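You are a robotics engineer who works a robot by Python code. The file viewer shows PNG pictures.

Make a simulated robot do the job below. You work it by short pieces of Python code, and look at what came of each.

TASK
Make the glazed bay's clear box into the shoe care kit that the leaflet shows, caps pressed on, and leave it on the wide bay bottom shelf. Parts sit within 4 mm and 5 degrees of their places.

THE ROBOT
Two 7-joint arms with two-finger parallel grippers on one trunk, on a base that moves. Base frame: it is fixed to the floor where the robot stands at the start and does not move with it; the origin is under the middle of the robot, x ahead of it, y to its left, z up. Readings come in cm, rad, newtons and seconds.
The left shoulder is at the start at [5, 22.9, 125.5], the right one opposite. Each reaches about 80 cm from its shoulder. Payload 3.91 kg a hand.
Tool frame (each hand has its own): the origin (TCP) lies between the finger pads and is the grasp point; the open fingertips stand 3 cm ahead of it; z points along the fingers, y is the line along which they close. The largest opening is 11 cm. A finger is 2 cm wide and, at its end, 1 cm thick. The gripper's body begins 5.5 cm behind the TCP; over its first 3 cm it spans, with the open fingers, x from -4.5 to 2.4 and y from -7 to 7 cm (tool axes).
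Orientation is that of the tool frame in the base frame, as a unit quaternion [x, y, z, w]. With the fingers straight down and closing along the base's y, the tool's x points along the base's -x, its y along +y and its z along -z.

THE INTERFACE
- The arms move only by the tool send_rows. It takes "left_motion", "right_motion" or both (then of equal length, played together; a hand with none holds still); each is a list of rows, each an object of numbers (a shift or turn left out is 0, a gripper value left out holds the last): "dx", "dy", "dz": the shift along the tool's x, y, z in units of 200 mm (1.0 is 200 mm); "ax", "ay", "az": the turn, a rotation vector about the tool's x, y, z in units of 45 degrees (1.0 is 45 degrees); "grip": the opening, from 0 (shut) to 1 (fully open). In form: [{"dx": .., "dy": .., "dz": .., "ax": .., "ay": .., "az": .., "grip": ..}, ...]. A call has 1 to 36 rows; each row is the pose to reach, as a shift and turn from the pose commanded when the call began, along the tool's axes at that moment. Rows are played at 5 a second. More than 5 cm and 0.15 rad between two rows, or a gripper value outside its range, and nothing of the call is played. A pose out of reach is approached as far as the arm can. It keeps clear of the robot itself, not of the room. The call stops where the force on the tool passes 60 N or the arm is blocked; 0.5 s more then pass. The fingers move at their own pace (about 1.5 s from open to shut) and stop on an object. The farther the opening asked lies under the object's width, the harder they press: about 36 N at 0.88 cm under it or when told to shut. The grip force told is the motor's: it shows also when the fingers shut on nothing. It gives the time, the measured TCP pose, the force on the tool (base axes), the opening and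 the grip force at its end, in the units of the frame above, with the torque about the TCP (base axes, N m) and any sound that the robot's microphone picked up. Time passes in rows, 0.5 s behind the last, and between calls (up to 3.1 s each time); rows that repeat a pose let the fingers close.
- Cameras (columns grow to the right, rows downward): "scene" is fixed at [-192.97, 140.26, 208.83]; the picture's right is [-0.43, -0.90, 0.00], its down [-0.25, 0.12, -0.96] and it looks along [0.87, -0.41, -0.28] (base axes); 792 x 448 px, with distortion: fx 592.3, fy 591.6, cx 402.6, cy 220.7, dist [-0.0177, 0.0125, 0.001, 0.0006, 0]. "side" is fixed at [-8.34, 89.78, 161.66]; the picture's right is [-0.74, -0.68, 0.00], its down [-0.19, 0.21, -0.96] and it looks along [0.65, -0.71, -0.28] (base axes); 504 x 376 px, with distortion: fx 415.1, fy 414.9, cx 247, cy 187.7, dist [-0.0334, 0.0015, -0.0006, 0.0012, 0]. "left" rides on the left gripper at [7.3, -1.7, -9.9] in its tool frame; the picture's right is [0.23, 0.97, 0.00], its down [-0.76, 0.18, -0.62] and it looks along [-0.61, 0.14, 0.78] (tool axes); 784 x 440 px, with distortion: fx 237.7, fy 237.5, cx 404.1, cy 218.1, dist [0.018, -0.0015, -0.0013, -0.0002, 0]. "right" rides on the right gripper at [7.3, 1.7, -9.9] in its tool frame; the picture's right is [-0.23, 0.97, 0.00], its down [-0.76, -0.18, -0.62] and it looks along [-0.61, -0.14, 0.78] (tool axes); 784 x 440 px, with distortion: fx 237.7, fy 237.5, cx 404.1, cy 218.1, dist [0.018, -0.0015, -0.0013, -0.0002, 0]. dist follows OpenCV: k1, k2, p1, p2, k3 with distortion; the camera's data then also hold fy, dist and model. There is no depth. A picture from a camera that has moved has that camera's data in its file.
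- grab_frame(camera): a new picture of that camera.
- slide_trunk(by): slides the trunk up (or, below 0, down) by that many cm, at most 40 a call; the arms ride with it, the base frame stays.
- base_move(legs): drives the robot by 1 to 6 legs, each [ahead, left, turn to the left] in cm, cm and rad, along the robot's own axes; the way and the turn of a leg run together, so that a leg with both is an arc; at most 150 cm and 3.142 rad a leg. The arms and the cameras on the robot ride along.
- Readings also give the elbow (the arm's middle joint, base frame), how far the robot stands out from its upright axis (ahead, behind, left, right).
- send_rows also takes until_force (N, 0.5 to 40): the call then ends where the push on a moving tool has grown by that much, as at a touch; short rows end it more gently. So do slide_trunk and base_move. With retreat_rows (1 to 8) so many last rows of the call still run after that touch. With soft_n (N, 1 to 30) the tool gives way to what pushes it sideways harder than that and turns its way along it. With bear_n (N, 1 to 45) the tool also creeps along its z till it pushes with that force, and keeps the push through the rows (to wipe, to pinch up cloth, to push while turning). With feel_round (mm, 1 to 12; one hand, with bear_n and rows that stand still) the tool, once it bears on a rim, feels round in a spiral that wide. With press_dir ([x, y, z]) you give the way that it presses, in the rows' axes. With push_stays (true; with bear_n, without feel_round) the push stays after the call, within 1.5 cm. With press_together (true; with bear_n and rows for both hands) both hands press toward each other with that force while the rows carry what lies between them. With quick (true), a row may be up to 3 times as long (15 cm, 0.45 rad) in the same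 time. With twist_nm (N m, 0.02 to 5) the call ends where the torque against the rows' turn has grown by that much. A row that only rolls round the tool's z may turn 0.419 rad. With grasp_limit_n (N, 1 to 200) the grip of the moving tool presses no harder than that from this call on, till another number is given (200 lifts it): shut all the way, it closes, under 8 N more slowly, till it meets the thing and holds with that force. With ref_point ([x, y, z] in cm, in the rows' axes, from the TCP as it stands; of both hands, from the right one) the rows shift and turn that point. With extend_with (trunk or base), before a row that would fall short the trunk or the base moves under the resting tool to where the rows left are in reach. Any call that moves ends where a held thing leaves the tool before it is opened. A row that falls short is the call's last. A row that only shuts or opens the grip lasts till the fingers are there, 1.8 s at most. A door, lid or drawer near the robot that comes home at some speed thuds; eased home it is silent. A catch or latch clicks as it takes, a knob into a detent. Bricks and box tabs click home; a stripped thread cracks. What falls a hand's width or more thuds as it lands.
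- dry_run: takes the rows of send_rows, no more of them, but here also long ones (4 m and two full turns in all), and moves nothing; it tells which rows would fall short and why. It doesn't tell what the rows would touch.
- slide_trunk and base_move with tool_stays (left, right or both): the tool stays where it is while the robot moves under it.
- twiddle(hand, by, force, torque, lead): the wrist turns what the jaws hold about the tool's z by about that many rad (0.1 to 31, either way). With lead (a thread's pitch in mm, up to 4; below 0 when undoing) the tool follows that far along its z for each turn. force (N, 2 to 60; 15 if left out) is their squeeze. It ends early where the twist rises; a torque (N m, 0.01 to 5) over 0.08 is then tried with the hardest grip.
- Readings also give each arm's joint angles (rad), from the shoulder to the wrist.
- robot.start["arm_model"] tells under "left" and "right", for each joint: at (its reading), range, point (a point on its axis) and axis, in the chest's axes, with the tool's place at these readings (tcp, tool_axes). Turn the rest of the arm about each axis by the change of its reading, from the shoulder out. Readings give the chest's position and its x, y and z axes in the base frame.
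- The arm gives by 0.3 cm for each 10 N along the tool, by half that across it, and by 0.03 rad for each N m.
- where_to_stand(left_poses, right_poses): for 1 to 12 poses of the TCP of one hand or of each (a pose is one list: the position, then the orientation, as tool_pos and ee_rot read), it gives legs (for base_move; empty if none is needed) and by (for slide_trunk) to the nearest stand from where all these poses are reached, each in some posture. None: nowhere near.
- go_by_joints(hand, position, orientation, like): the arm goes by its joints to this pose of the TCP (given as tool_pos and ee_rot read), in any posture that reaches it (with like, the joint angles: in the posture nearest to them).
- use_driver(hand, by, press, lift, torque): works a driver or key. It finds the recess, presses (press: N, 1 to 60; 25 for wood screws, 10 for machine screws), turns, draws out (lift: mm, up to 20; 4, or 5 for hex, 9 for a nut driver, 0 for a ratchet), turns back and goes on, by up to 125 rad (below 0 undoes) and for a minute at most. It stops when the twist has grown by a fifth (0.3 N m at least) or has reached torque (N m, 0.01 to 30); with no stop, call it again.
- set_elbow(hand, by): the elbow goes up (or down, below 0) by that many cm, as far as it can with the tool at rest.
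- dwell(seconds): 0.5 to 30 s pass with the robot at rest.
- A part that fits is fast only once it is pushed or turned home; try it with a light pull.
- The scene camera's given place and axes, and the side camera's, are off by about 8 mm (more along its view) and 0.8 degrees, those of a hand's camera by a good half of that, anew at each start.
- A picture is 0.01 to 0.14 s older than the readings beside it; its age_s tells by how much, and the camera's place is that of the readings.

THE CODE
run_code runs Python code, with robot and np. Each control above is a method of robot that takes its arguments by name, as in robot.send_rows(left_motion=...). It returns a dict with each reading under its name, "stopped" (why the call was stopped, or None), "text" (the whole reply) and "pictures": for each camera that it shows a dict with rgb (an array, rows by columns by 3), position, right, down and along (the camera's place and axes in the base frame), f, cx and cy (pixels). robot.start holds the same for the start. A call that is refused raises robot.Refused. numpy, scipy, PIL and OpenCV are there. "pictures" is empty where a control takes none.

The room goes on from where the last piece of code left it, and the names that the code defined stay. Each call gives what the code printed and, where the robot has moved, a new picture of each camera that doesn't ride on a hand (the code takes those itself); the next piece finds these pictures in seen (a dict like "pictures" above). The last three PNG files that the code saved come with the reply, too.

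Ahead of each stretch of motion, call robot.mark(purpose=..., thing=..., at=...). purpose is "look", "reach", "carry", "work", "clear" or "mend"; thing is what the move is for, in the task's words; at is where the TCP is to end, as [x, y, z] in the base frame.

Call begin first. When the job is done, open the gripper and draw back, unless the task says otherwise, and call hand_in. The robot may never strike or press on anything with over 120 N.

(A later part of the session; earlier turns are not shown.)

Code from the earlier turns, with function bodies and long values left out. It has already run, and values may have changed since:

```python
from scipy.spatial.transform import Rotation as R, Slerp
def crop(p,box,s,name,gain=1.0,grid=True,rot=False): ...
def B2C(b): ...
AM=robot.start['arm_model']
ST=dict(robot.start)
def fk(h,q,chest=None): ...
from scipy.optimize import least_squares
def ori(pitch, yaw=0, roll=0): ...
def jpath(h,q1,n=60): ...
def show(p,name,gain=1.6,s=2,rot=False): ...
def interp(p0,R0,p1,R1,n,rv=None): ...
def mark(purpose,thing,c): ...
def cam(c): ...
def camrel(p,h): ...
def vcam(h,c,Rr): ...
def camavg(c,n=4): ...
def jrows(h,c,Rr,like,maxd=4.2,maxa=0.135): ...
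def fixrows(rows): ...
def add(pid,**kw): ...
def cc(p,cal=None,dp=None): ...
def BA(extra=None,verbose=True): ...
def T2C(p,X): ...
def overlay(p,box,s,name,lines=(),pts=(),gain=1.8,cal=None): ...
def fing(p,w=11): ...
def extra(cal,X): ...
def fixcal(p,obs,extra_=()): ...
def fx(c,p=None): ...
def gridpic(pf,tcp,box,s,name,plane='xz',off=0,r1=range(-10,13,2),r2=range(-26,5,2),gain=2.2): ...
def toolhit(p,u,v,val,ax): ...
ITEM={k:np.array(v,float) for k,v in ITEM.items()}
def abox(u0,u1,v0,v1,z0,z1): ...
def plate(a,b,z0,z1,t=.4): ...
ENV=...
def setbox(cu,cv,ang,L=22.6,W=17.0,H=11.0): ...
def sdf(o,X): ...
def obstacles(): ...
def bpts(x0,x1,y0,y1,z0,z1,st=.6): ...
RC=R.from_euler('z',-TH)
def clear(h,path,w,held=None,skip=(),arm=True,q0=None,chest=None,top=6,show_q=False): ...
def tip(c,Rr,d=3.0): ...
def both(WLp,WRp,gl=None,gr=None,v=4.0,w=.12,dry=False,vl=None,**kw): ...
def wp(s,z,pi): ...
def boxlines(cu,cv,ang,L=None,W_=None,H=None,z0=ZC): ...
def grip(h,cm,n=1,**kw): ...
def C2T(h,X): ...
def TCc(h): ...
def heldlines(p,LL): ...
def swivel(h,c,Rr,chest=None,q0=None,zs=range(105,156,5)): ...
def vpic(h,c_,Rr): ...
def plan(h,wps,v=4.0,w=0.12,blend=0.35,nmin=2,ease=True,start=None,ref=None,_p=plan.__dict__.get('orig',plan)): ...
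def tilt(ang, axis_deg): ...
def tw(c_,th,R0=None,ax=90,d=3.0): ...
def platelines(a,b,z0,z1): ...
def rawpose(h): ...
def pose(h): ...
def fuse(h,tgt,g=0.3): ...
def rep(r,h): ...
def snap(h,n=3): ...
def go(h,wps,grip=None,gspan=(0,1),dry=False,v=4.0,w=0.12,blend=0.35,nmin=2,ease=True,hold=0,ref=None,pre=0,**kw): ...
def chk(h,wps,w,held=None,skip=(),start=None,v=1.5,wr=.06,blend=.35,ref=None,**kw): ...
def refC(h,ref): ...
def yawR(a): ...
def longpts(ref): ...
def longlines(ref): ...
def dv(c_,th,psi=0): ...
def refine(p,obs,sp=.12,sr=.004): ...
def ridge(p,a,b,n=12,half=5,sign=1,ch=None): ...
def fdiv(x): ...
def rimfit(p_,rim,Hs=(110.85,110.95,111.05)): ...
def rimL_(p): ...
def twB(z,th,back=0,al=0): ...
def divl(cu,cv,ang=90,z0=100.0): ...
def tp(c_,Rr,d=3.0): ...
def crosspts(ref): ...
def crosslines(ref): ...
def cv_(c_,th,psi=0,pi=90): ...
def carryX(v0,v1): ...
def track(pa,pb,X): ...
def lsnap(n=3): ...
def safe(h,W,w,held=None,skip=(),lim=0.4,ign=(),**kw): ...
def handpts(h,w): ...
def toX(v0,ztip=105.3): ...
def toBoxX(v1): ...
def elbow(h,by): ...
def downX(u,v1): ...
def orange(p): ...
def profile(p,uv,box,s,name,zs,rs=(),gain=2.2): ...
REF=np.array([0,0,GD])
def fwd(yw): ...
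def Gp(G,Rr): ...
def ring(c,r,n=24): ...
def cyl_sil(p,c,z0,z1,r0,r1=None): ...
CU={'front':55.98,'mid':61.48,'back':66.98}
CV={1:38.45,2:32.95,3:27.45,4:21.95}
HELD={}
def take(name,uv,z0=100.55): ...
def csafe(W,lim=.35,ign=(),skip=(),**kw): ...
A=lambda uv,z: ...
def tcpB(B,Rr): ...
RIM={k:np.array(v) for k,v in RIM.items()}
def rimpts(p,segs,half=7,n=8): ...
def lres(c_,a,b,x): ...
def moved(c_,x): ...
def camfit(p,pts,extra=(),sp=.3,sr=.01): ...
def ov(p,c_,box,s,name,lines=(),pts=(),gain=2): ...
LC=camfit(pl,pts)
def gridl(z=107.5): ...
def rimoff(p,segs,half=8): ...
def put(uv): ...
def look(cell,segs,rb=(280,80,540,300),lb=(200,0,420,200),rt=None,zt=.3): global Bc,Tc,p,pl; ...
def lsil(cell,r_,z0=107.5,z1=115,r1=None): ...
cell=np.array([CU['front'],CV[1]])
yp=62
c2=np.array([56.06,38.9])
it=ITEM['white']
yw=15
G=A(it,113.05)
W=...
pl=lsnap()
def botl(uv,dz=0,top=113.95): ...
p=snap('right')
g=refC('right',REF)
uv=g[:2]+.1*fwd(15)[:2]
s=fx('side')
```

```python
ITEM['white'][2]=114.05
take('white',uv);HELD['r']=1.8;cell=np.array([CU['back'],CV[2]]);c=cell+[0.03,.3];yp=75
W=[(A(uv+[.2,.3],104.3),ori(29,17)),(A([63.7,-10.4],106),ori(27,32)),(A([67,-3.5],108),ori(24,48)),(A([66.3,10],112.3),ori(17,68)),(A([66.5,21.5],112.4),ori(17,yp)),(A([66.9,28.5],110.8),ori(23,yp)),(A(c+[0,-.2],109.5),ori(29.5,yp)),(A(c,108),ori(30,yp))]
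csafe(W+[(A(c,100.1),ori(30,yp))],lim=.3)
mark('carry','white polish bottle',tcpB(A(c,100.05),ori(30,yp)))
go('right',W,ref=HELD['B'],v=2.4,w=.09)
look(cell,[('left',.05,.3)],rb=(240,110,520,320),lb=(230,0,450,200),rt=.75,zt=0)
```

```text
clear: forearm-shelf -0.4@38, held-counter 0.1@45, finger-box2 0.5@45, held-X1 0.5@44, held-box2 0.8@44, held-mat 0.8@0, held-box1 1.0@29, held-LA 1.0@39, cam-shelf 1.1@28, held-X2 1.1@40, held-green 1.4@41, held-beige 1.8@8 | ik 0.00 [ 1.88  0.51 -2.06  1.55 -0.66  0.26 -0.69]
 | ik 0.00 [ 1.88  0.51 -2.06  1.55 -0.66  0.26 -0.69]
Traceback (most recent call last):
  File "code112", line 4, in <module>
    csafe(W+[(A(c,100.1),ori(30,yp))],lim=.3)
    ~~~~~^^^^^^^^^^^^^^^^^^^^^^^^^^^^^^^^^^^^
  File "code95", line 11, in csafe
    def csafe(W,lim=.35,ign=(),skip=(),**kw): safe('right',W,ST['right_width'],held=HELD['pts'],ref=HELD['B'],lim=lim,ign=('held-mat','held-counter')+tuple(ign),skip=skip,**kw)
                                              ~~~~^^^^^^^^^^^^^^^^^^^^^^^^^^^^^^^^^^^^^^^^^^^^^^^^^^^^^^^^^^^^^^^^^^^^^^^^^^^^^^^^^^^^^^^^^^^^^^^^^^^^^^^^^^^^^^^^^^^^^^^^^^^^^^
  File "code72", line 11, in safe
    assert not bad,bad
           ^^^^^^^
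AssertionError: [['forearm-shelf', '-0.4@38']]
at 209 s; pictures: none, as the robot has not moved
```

```python
def qat(h,z,q=None):
    q=np.array(ST[h+'_joint angles'] if q is None else q,float);rg=np.array(AM[h]['range']);p_,Rr=pose(h)
    z0=fk(h,q,None)[2][3][2]
    for zz in np.linspace(z0,z,6)[1:]:
        def f(x):
            pp,T,pts=fk(h,x,None);return np.r_[pp-p_,20*(R.from_matrix(T)*Rr.inv()).as_rotvec(),.1*(pts[3][2]-zz),.01*(x-q)]
        q=least_squares(f,np.clip(q,rg[:,0]+.031,rg[:,1]-.031),bounds=(rg[:,0]+.03,rg[:,1]-.03)).x
    return q
for z in (110,115,124,128,132,137):
    q=qat('right',z);print(z,q,B2C(fk('right',q,None)[2][3]))
    q2=chk('right',W,2.53,held=HELD['pts'],ref=HELD['B'],q0=q,top=8,skip=('mat','counter','X1','X2','LA','box'));print('     elbow',B2C(fk('right',q2,None)[2][3]))
```

```text
110 [ 2.67  2.13 -2.31  2.18 -2.    1.02  0.14] [ 19.35 -29.77 110.  ]
  clear: forearm-shelf -1.9@37, cam-shelf 1.1@28, held-green 1.4@39, held-brush2 1.8@10, held-beige 1.8@8, held-red 2.2@6, rail-yellow 2.4@0, ctrl-yellow 2.5@0 | ik 0.00 [ 2.16  0.43 -2.24  1.52 -0.15  0.34 -0.96]
     elbow [ 45.77  -8.27 139.28]
115 [ 2.36  2.02 -2.15  2.18 -1.96  0.85  0.24] [ 17.96 -31.79 115.  ]
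  clear: forearm-shelf -1.6@37, cam-shelf 1.1@28, held-green 1.4@39, held-brush2 1.8@10, held-beige 1.8@8, held-red 2.2@6, rail-yellow 2.4@0, ctrl-yellow 2.5@0 | ik 0.00 [ 2.13  0.46 -2.19  1.52 -0.3   0.34 -0.84]
     elbow [ 46.13  -8.79 138.39]
124 [ 1.59  1.92 -1.61  2.18 -1.95  0.55  0.42] [ 17.15 -33.14 124.  ]
  clear: cam-shelf 1.1@28, held-green 1.4@39, held-brush2 1.8@10, held-beige 1.8@8, forearm-shelf 1.8@37, held-red 2.2@6, rail-yellow 2.4@0, ctrl-yellow 2.5@0 | ik 0.00 [ 1.88  0.56 -1.8   1.52 -1.    0.5  -0.35]
     elbow [ 48.03 -10.96 132.06]
128 [ 1.2   1.93 -1.32  2.18 -1.98  0.42  0.54] [ 17.4  -32.93 128.  ]
  clear: cam-shelf 1.1@28, held-green 1.4@39, held-brush2 1.8@10, held-beige 1.8@8, held-red 2.2@6, rail-yellow 2.4@0, ctrl-yellow 2.5@0, wrist-shelf 3.0@37 | ik 0.00 [ 1.67  0.57 -1.5   1.52 -1.3   0.67 -0.22]
     elbow [ 48.9  -11.12 127.02]
132 [ 0.86  1.98 -1.08  2.18 -2.08  0.3   0.72] [ 18.04 -32.2  132.  ]
  clear: cam-shelf 1.1@28, held-green 1.4@39, held-brush2 1.8@10, held-beige 1.8@8, held-red 2.2@6, rail-yellow 2.4@0, ctrl-yellow 2.5@0, wrist-shelf 3.0@37 | ik 0.00 [ 1.5   0.54 -1.25  1.52 -1.48  0.81 -0.18]
     elbow [ 49.23 -10.35 123.  ]
137 [ 0.52  2.09 -0.88  2.18 -2.56  0.15  1.3 ] [ 19.44 -30.47 137.  ]
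  clear: forearm-shelf -1.3@32, cam-shelf 1.1@28, held-green 1.4@39, held-brush2 1.8@10, held-beige 1.8@8, held-red 2.2@6, rail-yellow 2.4@0, ctrl-yellow 2.5@0 | ik 4.69 [-1.06  2.54  0.96  1.7  -2.83 -0.16  1.59]
     elbow [ 45.83 -13.07 136.13]
at 209 s; pictures: none, as the robot has not moved
```

```python
mark('carry','white polish bottle',tcpB(A(c,100.05),ori(30,yp)))
elbow('right',9.5)
csafe(W+[(A(c,100.1),ori(30,yp))],lim=.3)
go('right',W,ref=HELD['B'],v=2.4,w=.09)
look(cell,[('left',.05,.3)],rb=(240,110,520,320),lb=(230,0,450,200),rt=.75,zt=0)
```

```text
right C [ 60.57 -16.88 114.21] read [ 60.48 -16.86 114.34] z [ 0.84  0.22 -0.5 ] y [ 0.26 -0.97  0.  ] w 2.52 gf 19.1 F [0.22 0.02 2.9 ] T [ 0.01 -0.12  0.02] 
   q [ 1.14  1.94 -1.27  2.19 -2.02  0.41  0.58] elb [ 17.23 -33.08 129.01] t 210.5
  clear: held-counter 0.1@45, finger-box2 0.5@45, held-X1 0.5@44, held-box2 0.8@44, held-mat 0.8@0, held-box1 1.0@29, held-LA 1.0@39, cam-shelf 1.1@28, held-X2 1.1@40, held-green 1.4@41, held-beige 1.8@8, held-brush2 1.8@10 | ik 0.00 [ 1.5   0.57 -1.5   1.54 -1.41  0.57 -0.25]
 | ik 0.00 [ 1.5   0.57 -1.5   1.54 -1.41  0.57 -0.25]
right C [ 66.54  31.37 121.59] read [ 66.58  31.31 121.57] z [ 0.22  0.84 -0.5 ] y [ 0.97 -0.26 -0.  ] w 2.49 gf 19.8 F [ 0.25 -0.2  -0.3 ] T [-0.05  0.02  0.04] 
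   q [ 1.58  0.56 -1.39  1.52 -1.39  0.73 -0.2 ] elb [ 49.12 -10.93 125.63] t 216.2
B [ 67.02  33.22 107.99] T [ 67.03  33.22 121.49]
rim offsets {'left': (0.57, 0.36)}
at 216 s; pictures: scene, side, r.png, l.png
```

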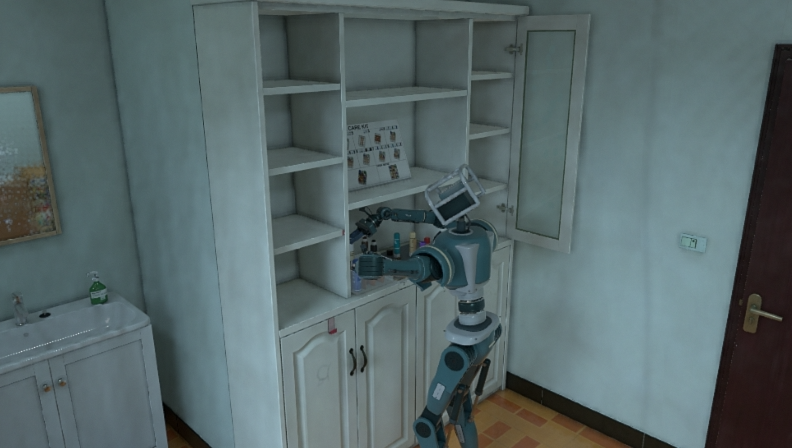

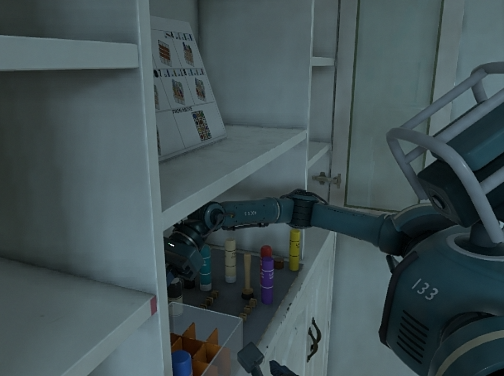

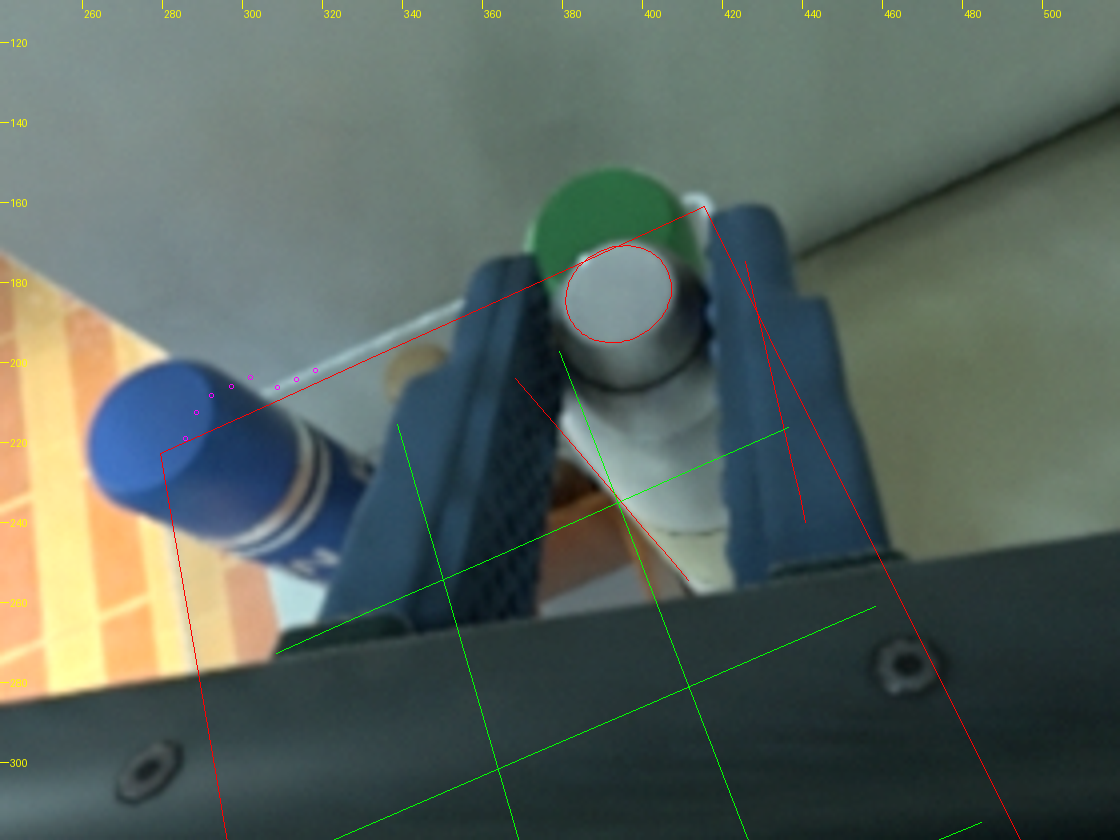

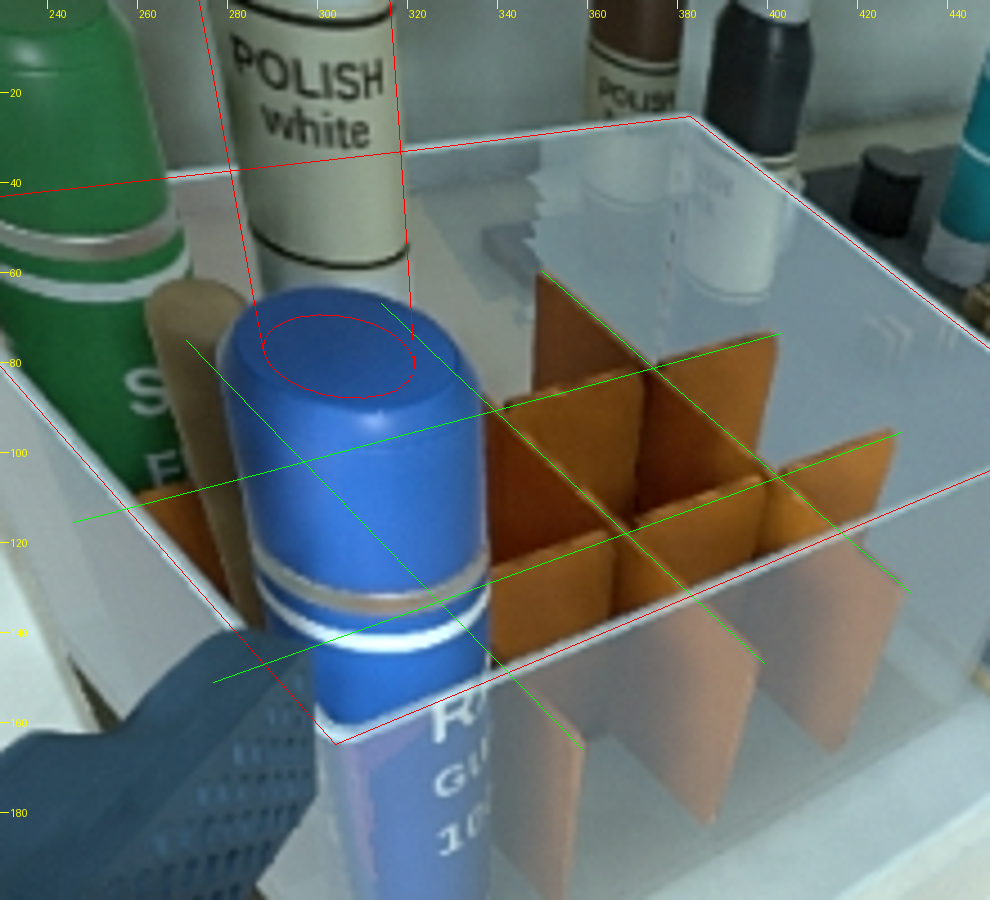

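```python
c2=np.array([67.0,33.25])
go('right',[(A(c2,107.4),ori(30,yp)),(A(c2,99.8),ori(30,yp))],ref=HELD['B'],v=.5,ease=False,until_force=2.5)
look(cell,[('left',.35,.6)],rb=(240,80,520,300),lb=(230,0,450,200),rt=.75,zt=0)
```

```text
right C [ 66.49  31.41 113.83] read [ 66.46  31.42 113.82] z [ 0.22  0.84 -0.5 ] y [ 0.97 -0.26 -0.  ] w 2.49 gf 19.8 F [-0.61 -0.2  -0.4 ] T [ 0.01 -0.01  0.02] 
   q [ 1.49  0.57 -1.48  1.54 -1.42  0.59 -0.24] elb [ 49.14 -11.39 121.84] t 220.3
  >> stopped in row 17 (right hand): the force on the tool changed by as much as was asked; the commanded pose now lies on the row's line, as far along as the tool got
B [ 66.97  33.26 100.23] T [ 66.99  33.26 113.73]
rim offsets {'left': (0.27, 0.19)}
at 220 s; pictures: scene, side, r.png, l.png
```

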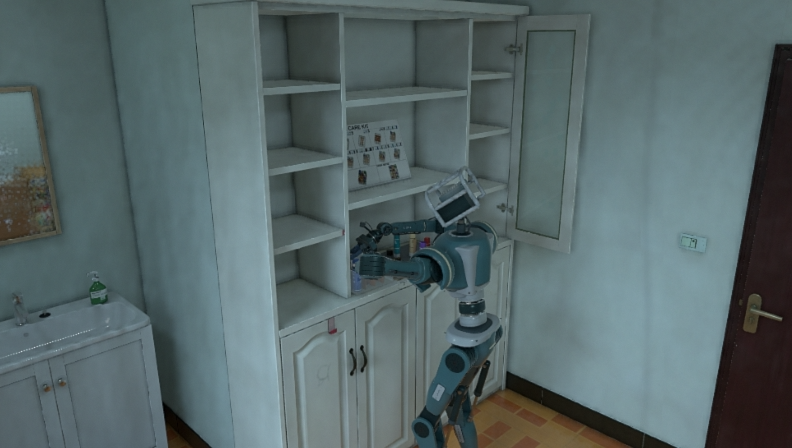

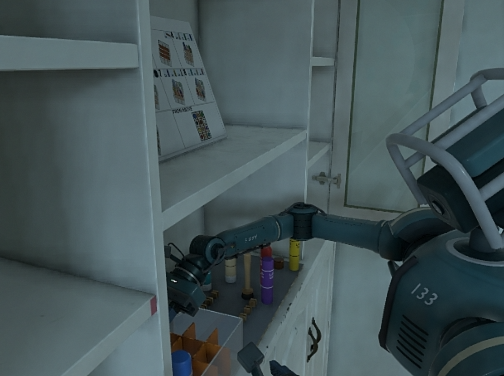

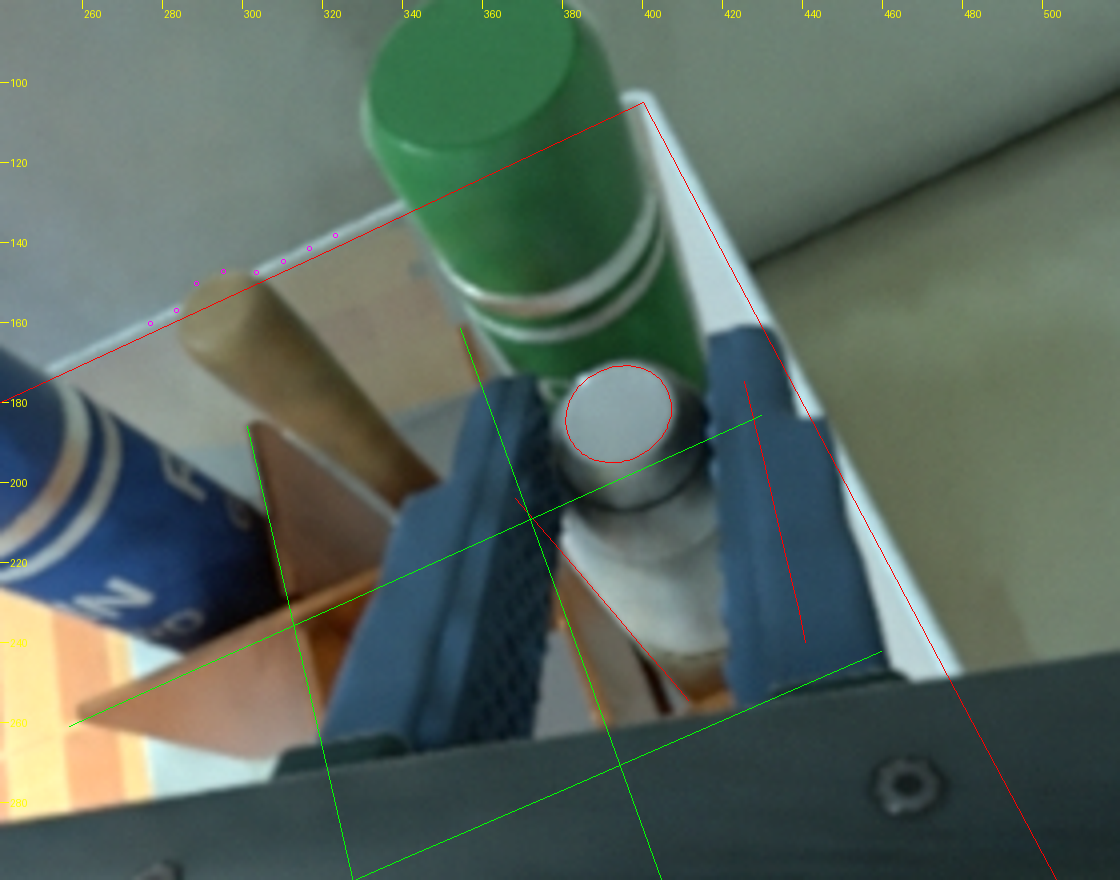

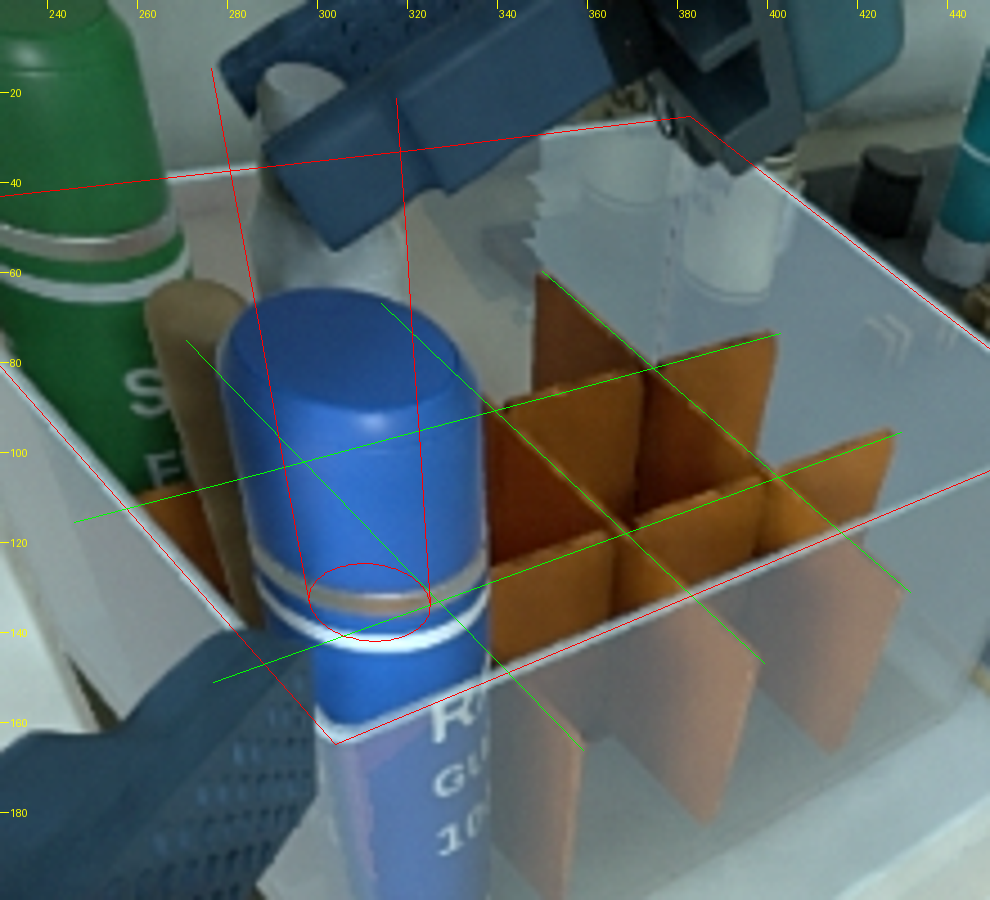

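```python
put(cell+[-.03,.1]);ITEM['white'][2]=113.65
def obstacles():
    O=dict(ENV)
    for k,(u,v,t,r_) in ITEM.items():
        if k.startswith('brush'): O[k]=('cyl',(u,v,100,t,1.0));O[k+'_h']=('cyl',(u,v,100,104,1.7))
        elif k in('white','black','brown'): O[k]=('cyl',(u,v,100,t-2.9,1.8));O[k+'_s']=('cyl',(u,v,100,t-2.4,1.55));O[k+'_n']=('cyl',(u,v,100,t-.8,1.3));O[k+'_t']=('cyl',(u,v,100,t,1.05))
        else: O[k]=('cyl',(u,v,100,t,r_))
    return O
for k in('brown','black'): ITEM[k][2]=114.05
g=refC('right',REF);it=ITEM['brown'];yw=62;G=A(it,113.1)
W=[(g-2.6*fwd(yp)+[0,0,2.2],ori(30,yp)),(A([71,21],117.8),ori(30,70)),(G-1.2*fwd(yw)+[0,0,4.5],ori(30,yw)),(G-.7*fwd(yw)+[0,0,1.8],ori(30,yw)),(G,ori(30,yw))]
safe('right',W[:1],3.6,ref=REF,lim=.1)
safe('right',W,4.4,ref=REF,lim=.45,ign=('finger-white',))
mark('clear','white polish bottle',Gp(*W[0]))
grip('right',3.6)
mark('reach','brown polish bottle',Gp(*W[-1]))
go('right',W,grip=4.4,gspan=(.3,1),ref=REF,v=2.6)
g=refC('right',REF);print(g)
p=snap('right');pl=lsnap()
def botl(uv,dz=0): return [ring(A(uv,114.05+dz),.75),(ring(A(uv,113.25+dz),1.12),(255,255,0)),(ring(A(uv,111.75+dz),1.3),(0,255,0))]
overlay(p,(320,110,480,280),6,'r',lines=botl(g)+cyl_sil(p,g,100.55,110.5,1.8),gain=2)
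ov(pl,LC,(230,0,450,200),4.5,'l',lines=list(RIM.values())+gridl()+lsil([CU['back'],CV[2]],1.8,106,110.2)+lsil([CU['back'],CV[2]],1.3,111.3,112.8))
```

```text
clear: finger-white_n 0.5@0, finger-white_s 0.7@0, finger-white_t 0.7@0, finger-box2 1.0@0, finger-white 1.2@0, finger-green 2.4@0, ctrl-box2 3.8@0, finger-brush1 3.9@0, rail-box2 4.0@0, ctrl-box1 4.0@0, forearm-purple 4.2@0, finger-LA 4.4@0 | ik 0.00 [ 1.52  0.66 -1.46  1.62 -1.4   0.63 -0.24]
 | ik 0.00 [ 1.52  0.66 -1.46  1.62 -1.4   0.63 -0.24]
  clear: finger-brown_s 0.7@22, finger-brown 0.8@22, finger-white_n 0.9@0, finger-brown_n 0.9@22, finger-white_s 0.9@0, finger-box2 1.0@0, finger-white_t 1.1@0, finger-brown_t 1.2@20, finger-black_n 1.2@22, finger-white 1.3@0, finger-black_t 1.4@22, finger-black_s 1.8@22 | ik 0.00 [ 1.4   0.83 -1.29  1.23 -1.11  0.79 -0.73]
 | ik 0.00 [ 1.4   0.83 -1.29  1.23 -1.11  0.79 -0.73]
right C [ 66.49  31.41 113.83] read [ 66.41  31.35 113.75] z [ 0.22  0.84 -0.5 ] y [ 0.97 -0.26 -0.  ] w 3.59 gf 0.1 F [0.46 0.36 0.5 ] T [ 0.03 -0.03  0.04] 
   q [ 1.49  0.58 -1.48  1.54 -1.43  0.59 -0.24] elb [ 48.85 -11.57 121.94] t 220.8
right C [ 79.15  10.76 114.15] read [ 79.13  10.73 114.15] z [ 0.41  0.76 -0.5 ] y [ 0.88 -0.47  0.  ] w 4.4 gf 0.1 F [-0.71 -0.48 -0.1 ] T [-0.04  0.04  0.03] 
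   q [ 1.41  0.83 -1.29  1.22 -1.11  0.79 -0.74] elb [ 45.45 -18.57 120.92] t 224.1
[ 80.    12.36 113.1 ]
at 224 s; pictures: scene, side, r.png, l.png
```

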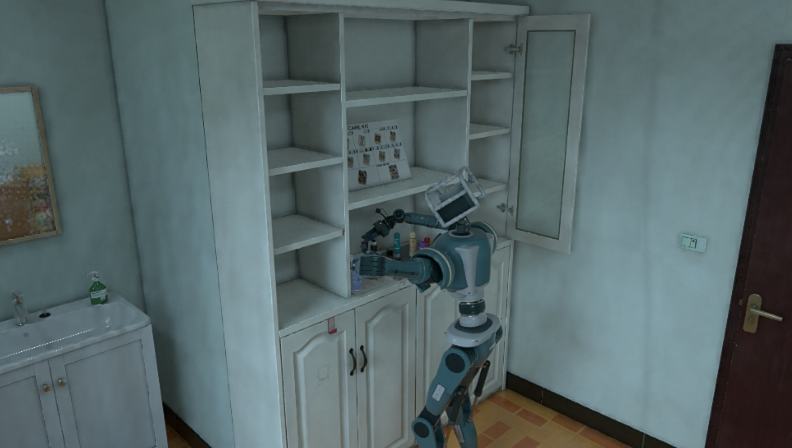

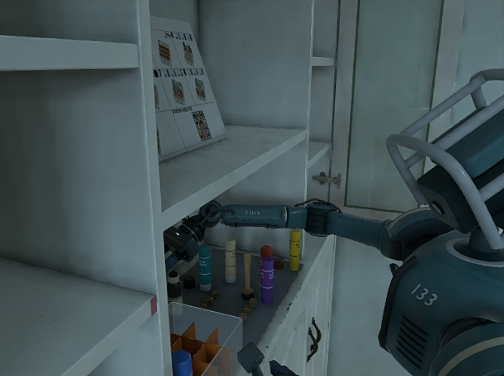

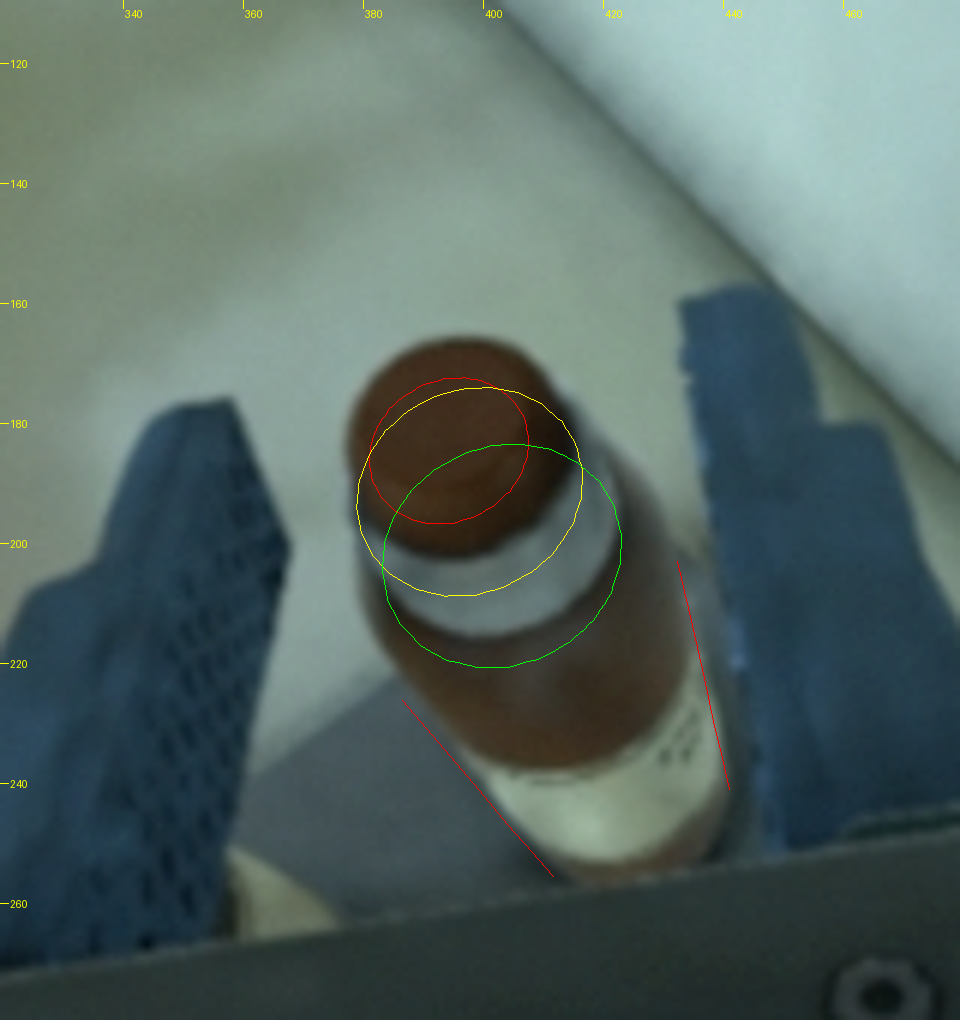

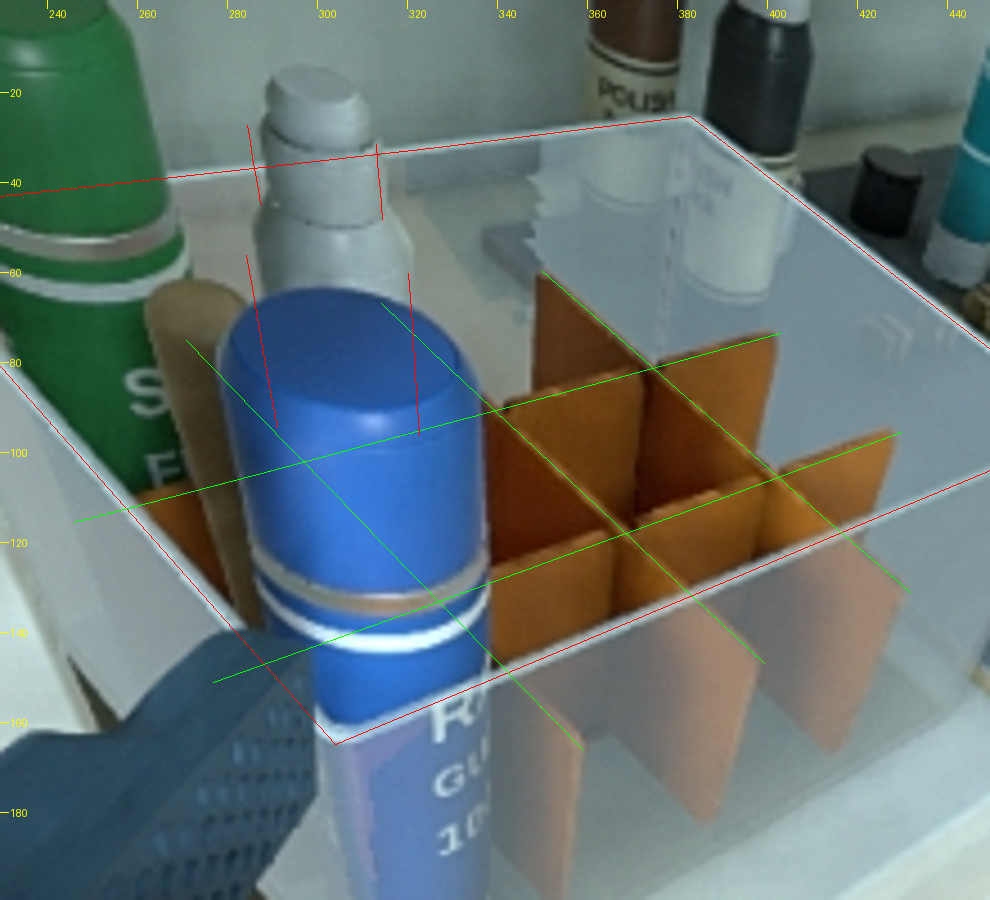

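```python
def close(fw=0,lat=0,dz=0,n=22):
    p0,R0=pose('right');z=(RC*R0).as_matrix()[:,2];f=np.array([z[0],z[1],0]);f/=np.linalg.norm(f);l=np.array([-f[1],f[0],0])
    return go('right',[(TCc('right')+fw*f+lat*l+[0,0,dz],R0)],grip=0,gspan=(.99,1),hold=1,nmin=1,ease=False,grasp_limit_n=n)
close(.35,-.03)
p=snap('right');g=refC('right',REF);print(g)
uv=g[:2]+.05*fwd(62)[:2]
overlay(p,(330,130,470,280),7,'r',lines=botl(uv)+cyl_sil(p,uv,100.55,110.5,1.8),gain=2)
```

```text
right C [ 79.34  11.06 114.17] read [ 79.32  11.08 114.22] z [ 0.41  0.76 -0.5 ] y [ 0.88 -0.47  0.  ] w 2.58 gf 21.1 F [0.04 0.09 2.  ] T [ 0.04 -0.07  0.  ] 
   q [ 1.41  0.82 -1.3   1.22 -1.11  0.79 -0.73] elb [ 45.71 -18.58 120.63] t 225.6
[ 80.19  12.67 113.12]
at 226 s; pictures: scene, side, r.png
```

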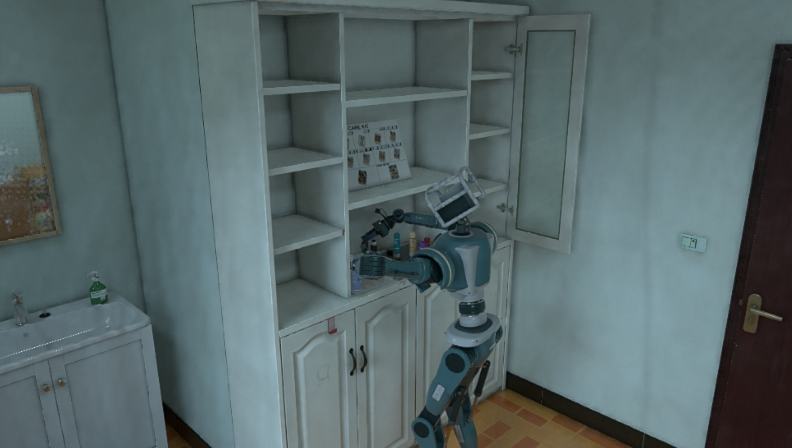

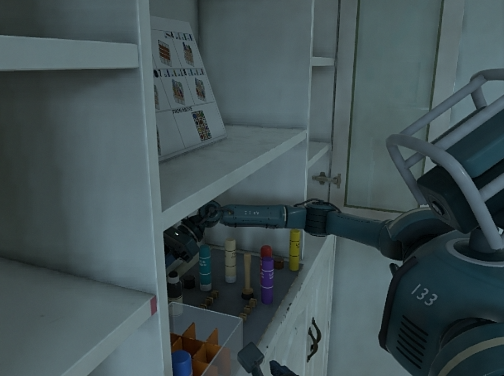

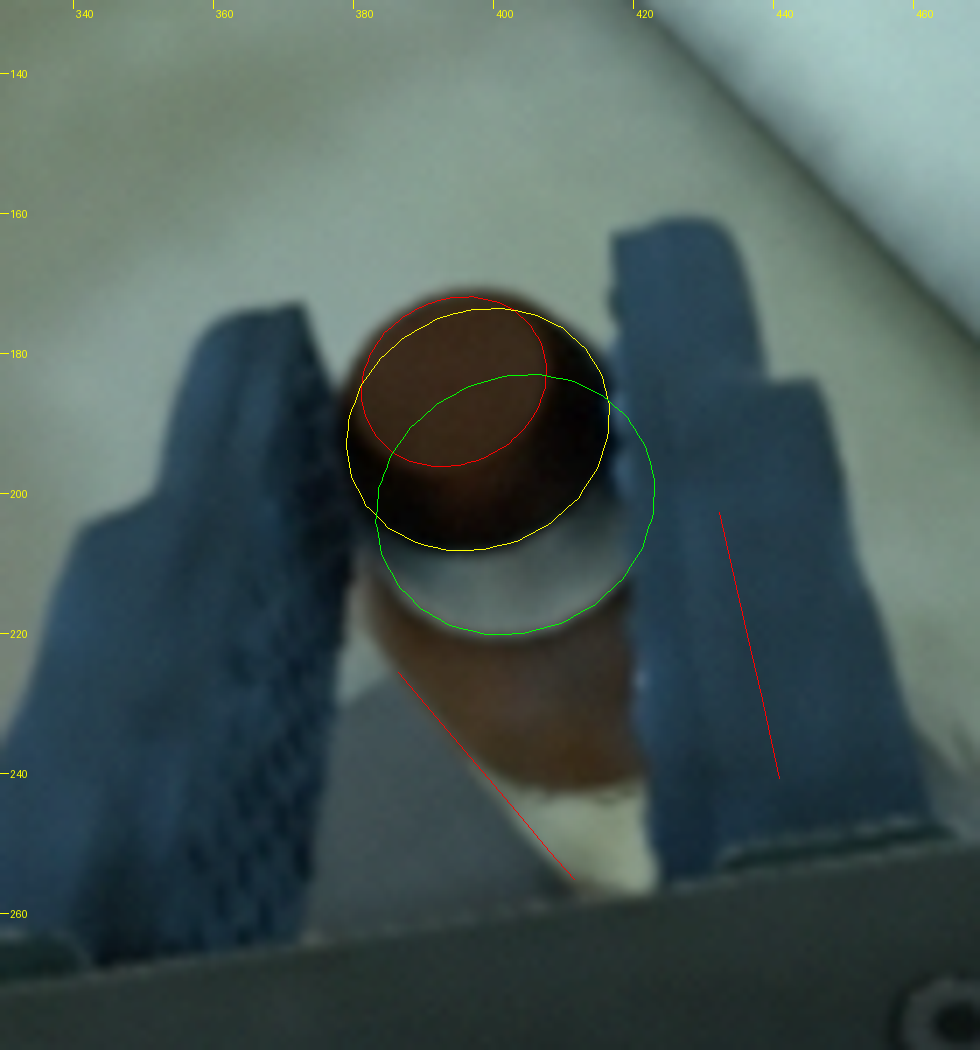

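```python
take('brown',uv);HELD['r']=1.8;cell=np.array([CU['mid'],CV[2]]);c=cell+[0.03,.27];yp=75
W=[(A(uv+[0,.2],104),ori(29,62)),(A([78.8,18.5],111),ori(20,66)),(A([74.5,22.5],112.5),ori(17,69)),(A([67,24.5],112.4),ori(17,73)),(A([61.7,28.3],111),ori(22,yp)),(A(c+[0,-.2],109.5),ori(29.5,yp)),(A(c,108),ori(30,yp))]
csafe(W+[(A(c,100.1),ori(30,yp))],lim=.3)
mark('carry','brown polish bottle',tcpB(A(c,100.05),ori(30,yp)))
go('right',W,ref=HELD['B'],v=2.2,w=.09)
look(cell,[('left',.75,.9),('back',.45,.7)],rb=(260,110,540,320),lb=(230,0,450,200),rt=.75,zt=0)
```

```text
clear: held-counter 0.1@33, held-X1 0.6@32, held-LA 0.6@32, held-mat 0.8@0, cam-shelf 1.0@13, held-LB 1.0@27, held-X2 1.1@27, held-box2 1.1@15, finger-white 1.5@33, finger-white_s 1.6@33, finger-white_n 1.7@33, held-brush1_h 1.8@30 | ik 0.00 [ 1.56  0.64 -1.58  1.78 -1.66  0.51  0.09]
 | ik 0.00 [ 1.56  0.64 -1.58  1.78 -1.66  0.51  0.09]
right C [ 61.1   31.39 121.62] read [ 61.21  31.33 121.63] z [ 0.22  0.84 -0.5 ] y [ 0.97 -0.26  0.  ] w 2.5 gf 20.4 F [ 0.02  0.63 -1.8 ] T [0.04 0.01 0.01] 
   q [ 1.68  0.63 -1.49  1.75 -1.5   0.65  0.05] elb [ 48.23 -13.12 127.19] t 229.8
B [ 61.56  33.2  108.  ] T [ 61.58  33.2  121.5 ]
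rim offsets {'left': (-0.42, 0.64), 'back': (-0.04, 0.03)}
at 230 s; pictures: scene, side, r.png, l.png
```

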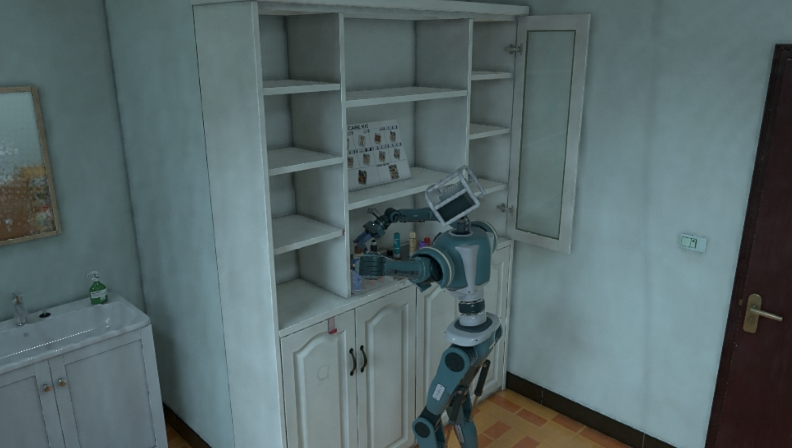

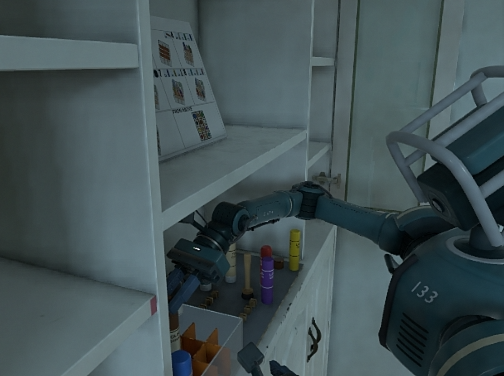

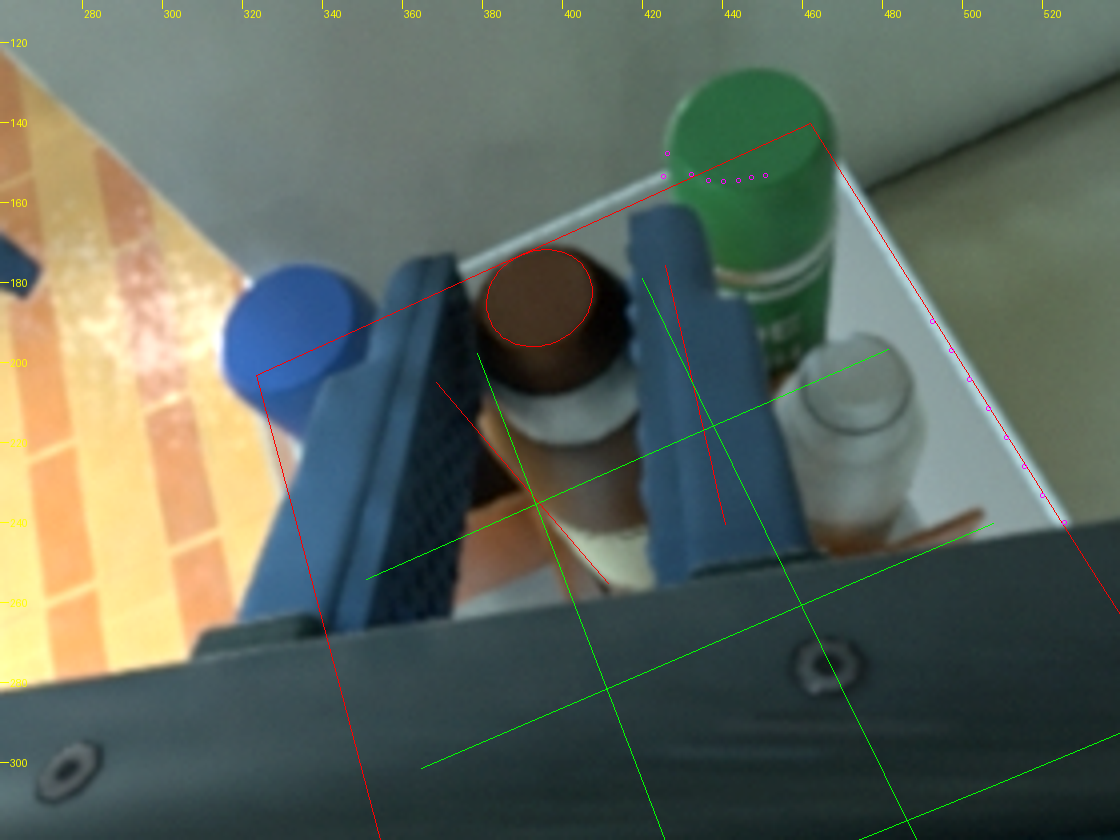

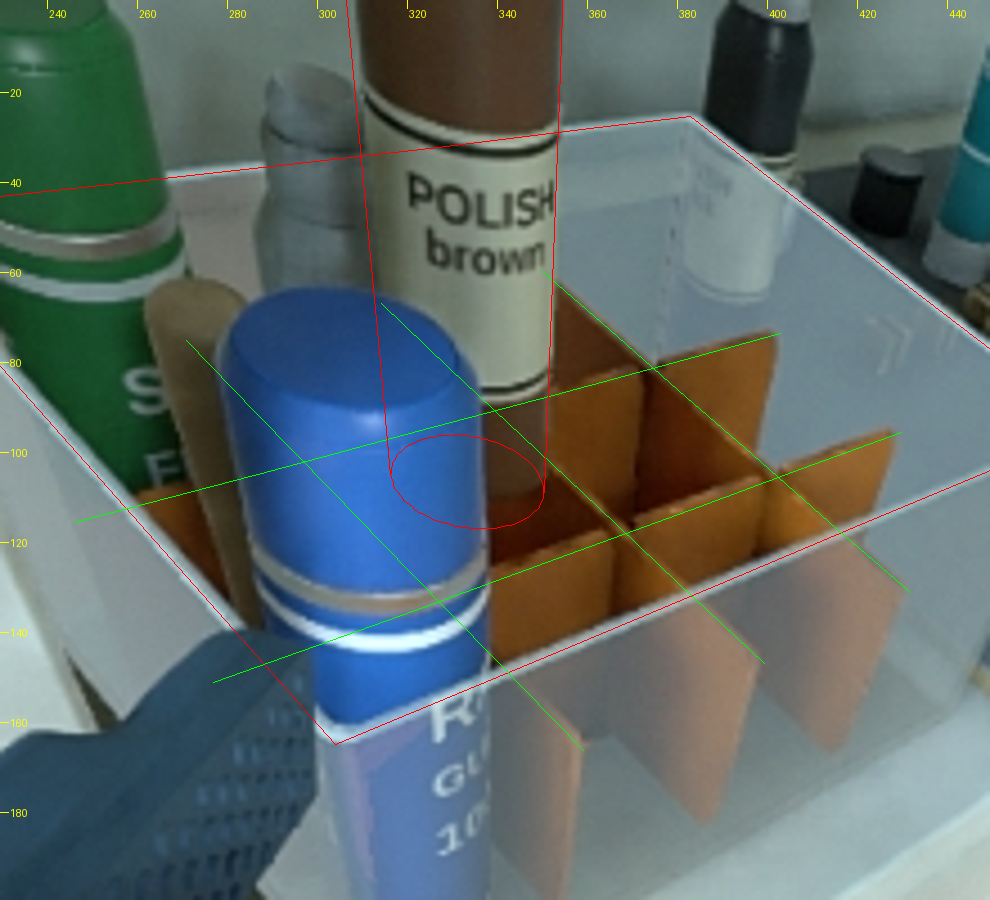

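```python
def down(c2,yp,pitch=30): return go('right',[(A(c2,refC('right',HELD['B'])[2]-.6),ori(pitch,yp)),(A(c2,99.8),ori(pitch,yp))],ref=HELD['B'],v=.5,ease=False,until_force=2.5)
down([61.47,33.26],yp)
look(cell,[('left',.25,.4),('back',.55,.8)],rb=(260,70,560,300),lb=(230,0,450,200),rt=.75,zt=0)
```

```text
right C [ 61.02  31.48 113.76] read [ 61.02  31.53 113.75] z [ 0.22  0.84 -0.5 ] y [ 0.97 -0.26  0.  ] w 2.5 gf 20.7 F [ 0.01  0.32 -0.4 ] T [ 0.04 -0.03 -0.01] 
   q [ 1.54  0.64 -1.56  1.77 -1.67  0.52  0.08] elb [ 48.43 -13.24 123.39] t 234.0
  >> stopped in row 17 (right hand): the force on the tool changed by as much as was asked; the commanded pose now lies on the row's line, as far along as the tool got
B [ 61.49  33.3  100.14] T [ 61.5   33.28 113.64]
rim offsets {'left': (0.31, 0.01), 'back': (-0.08, 0.0)}
at 234 s; pictures: scene, side, r.png, l.png
```

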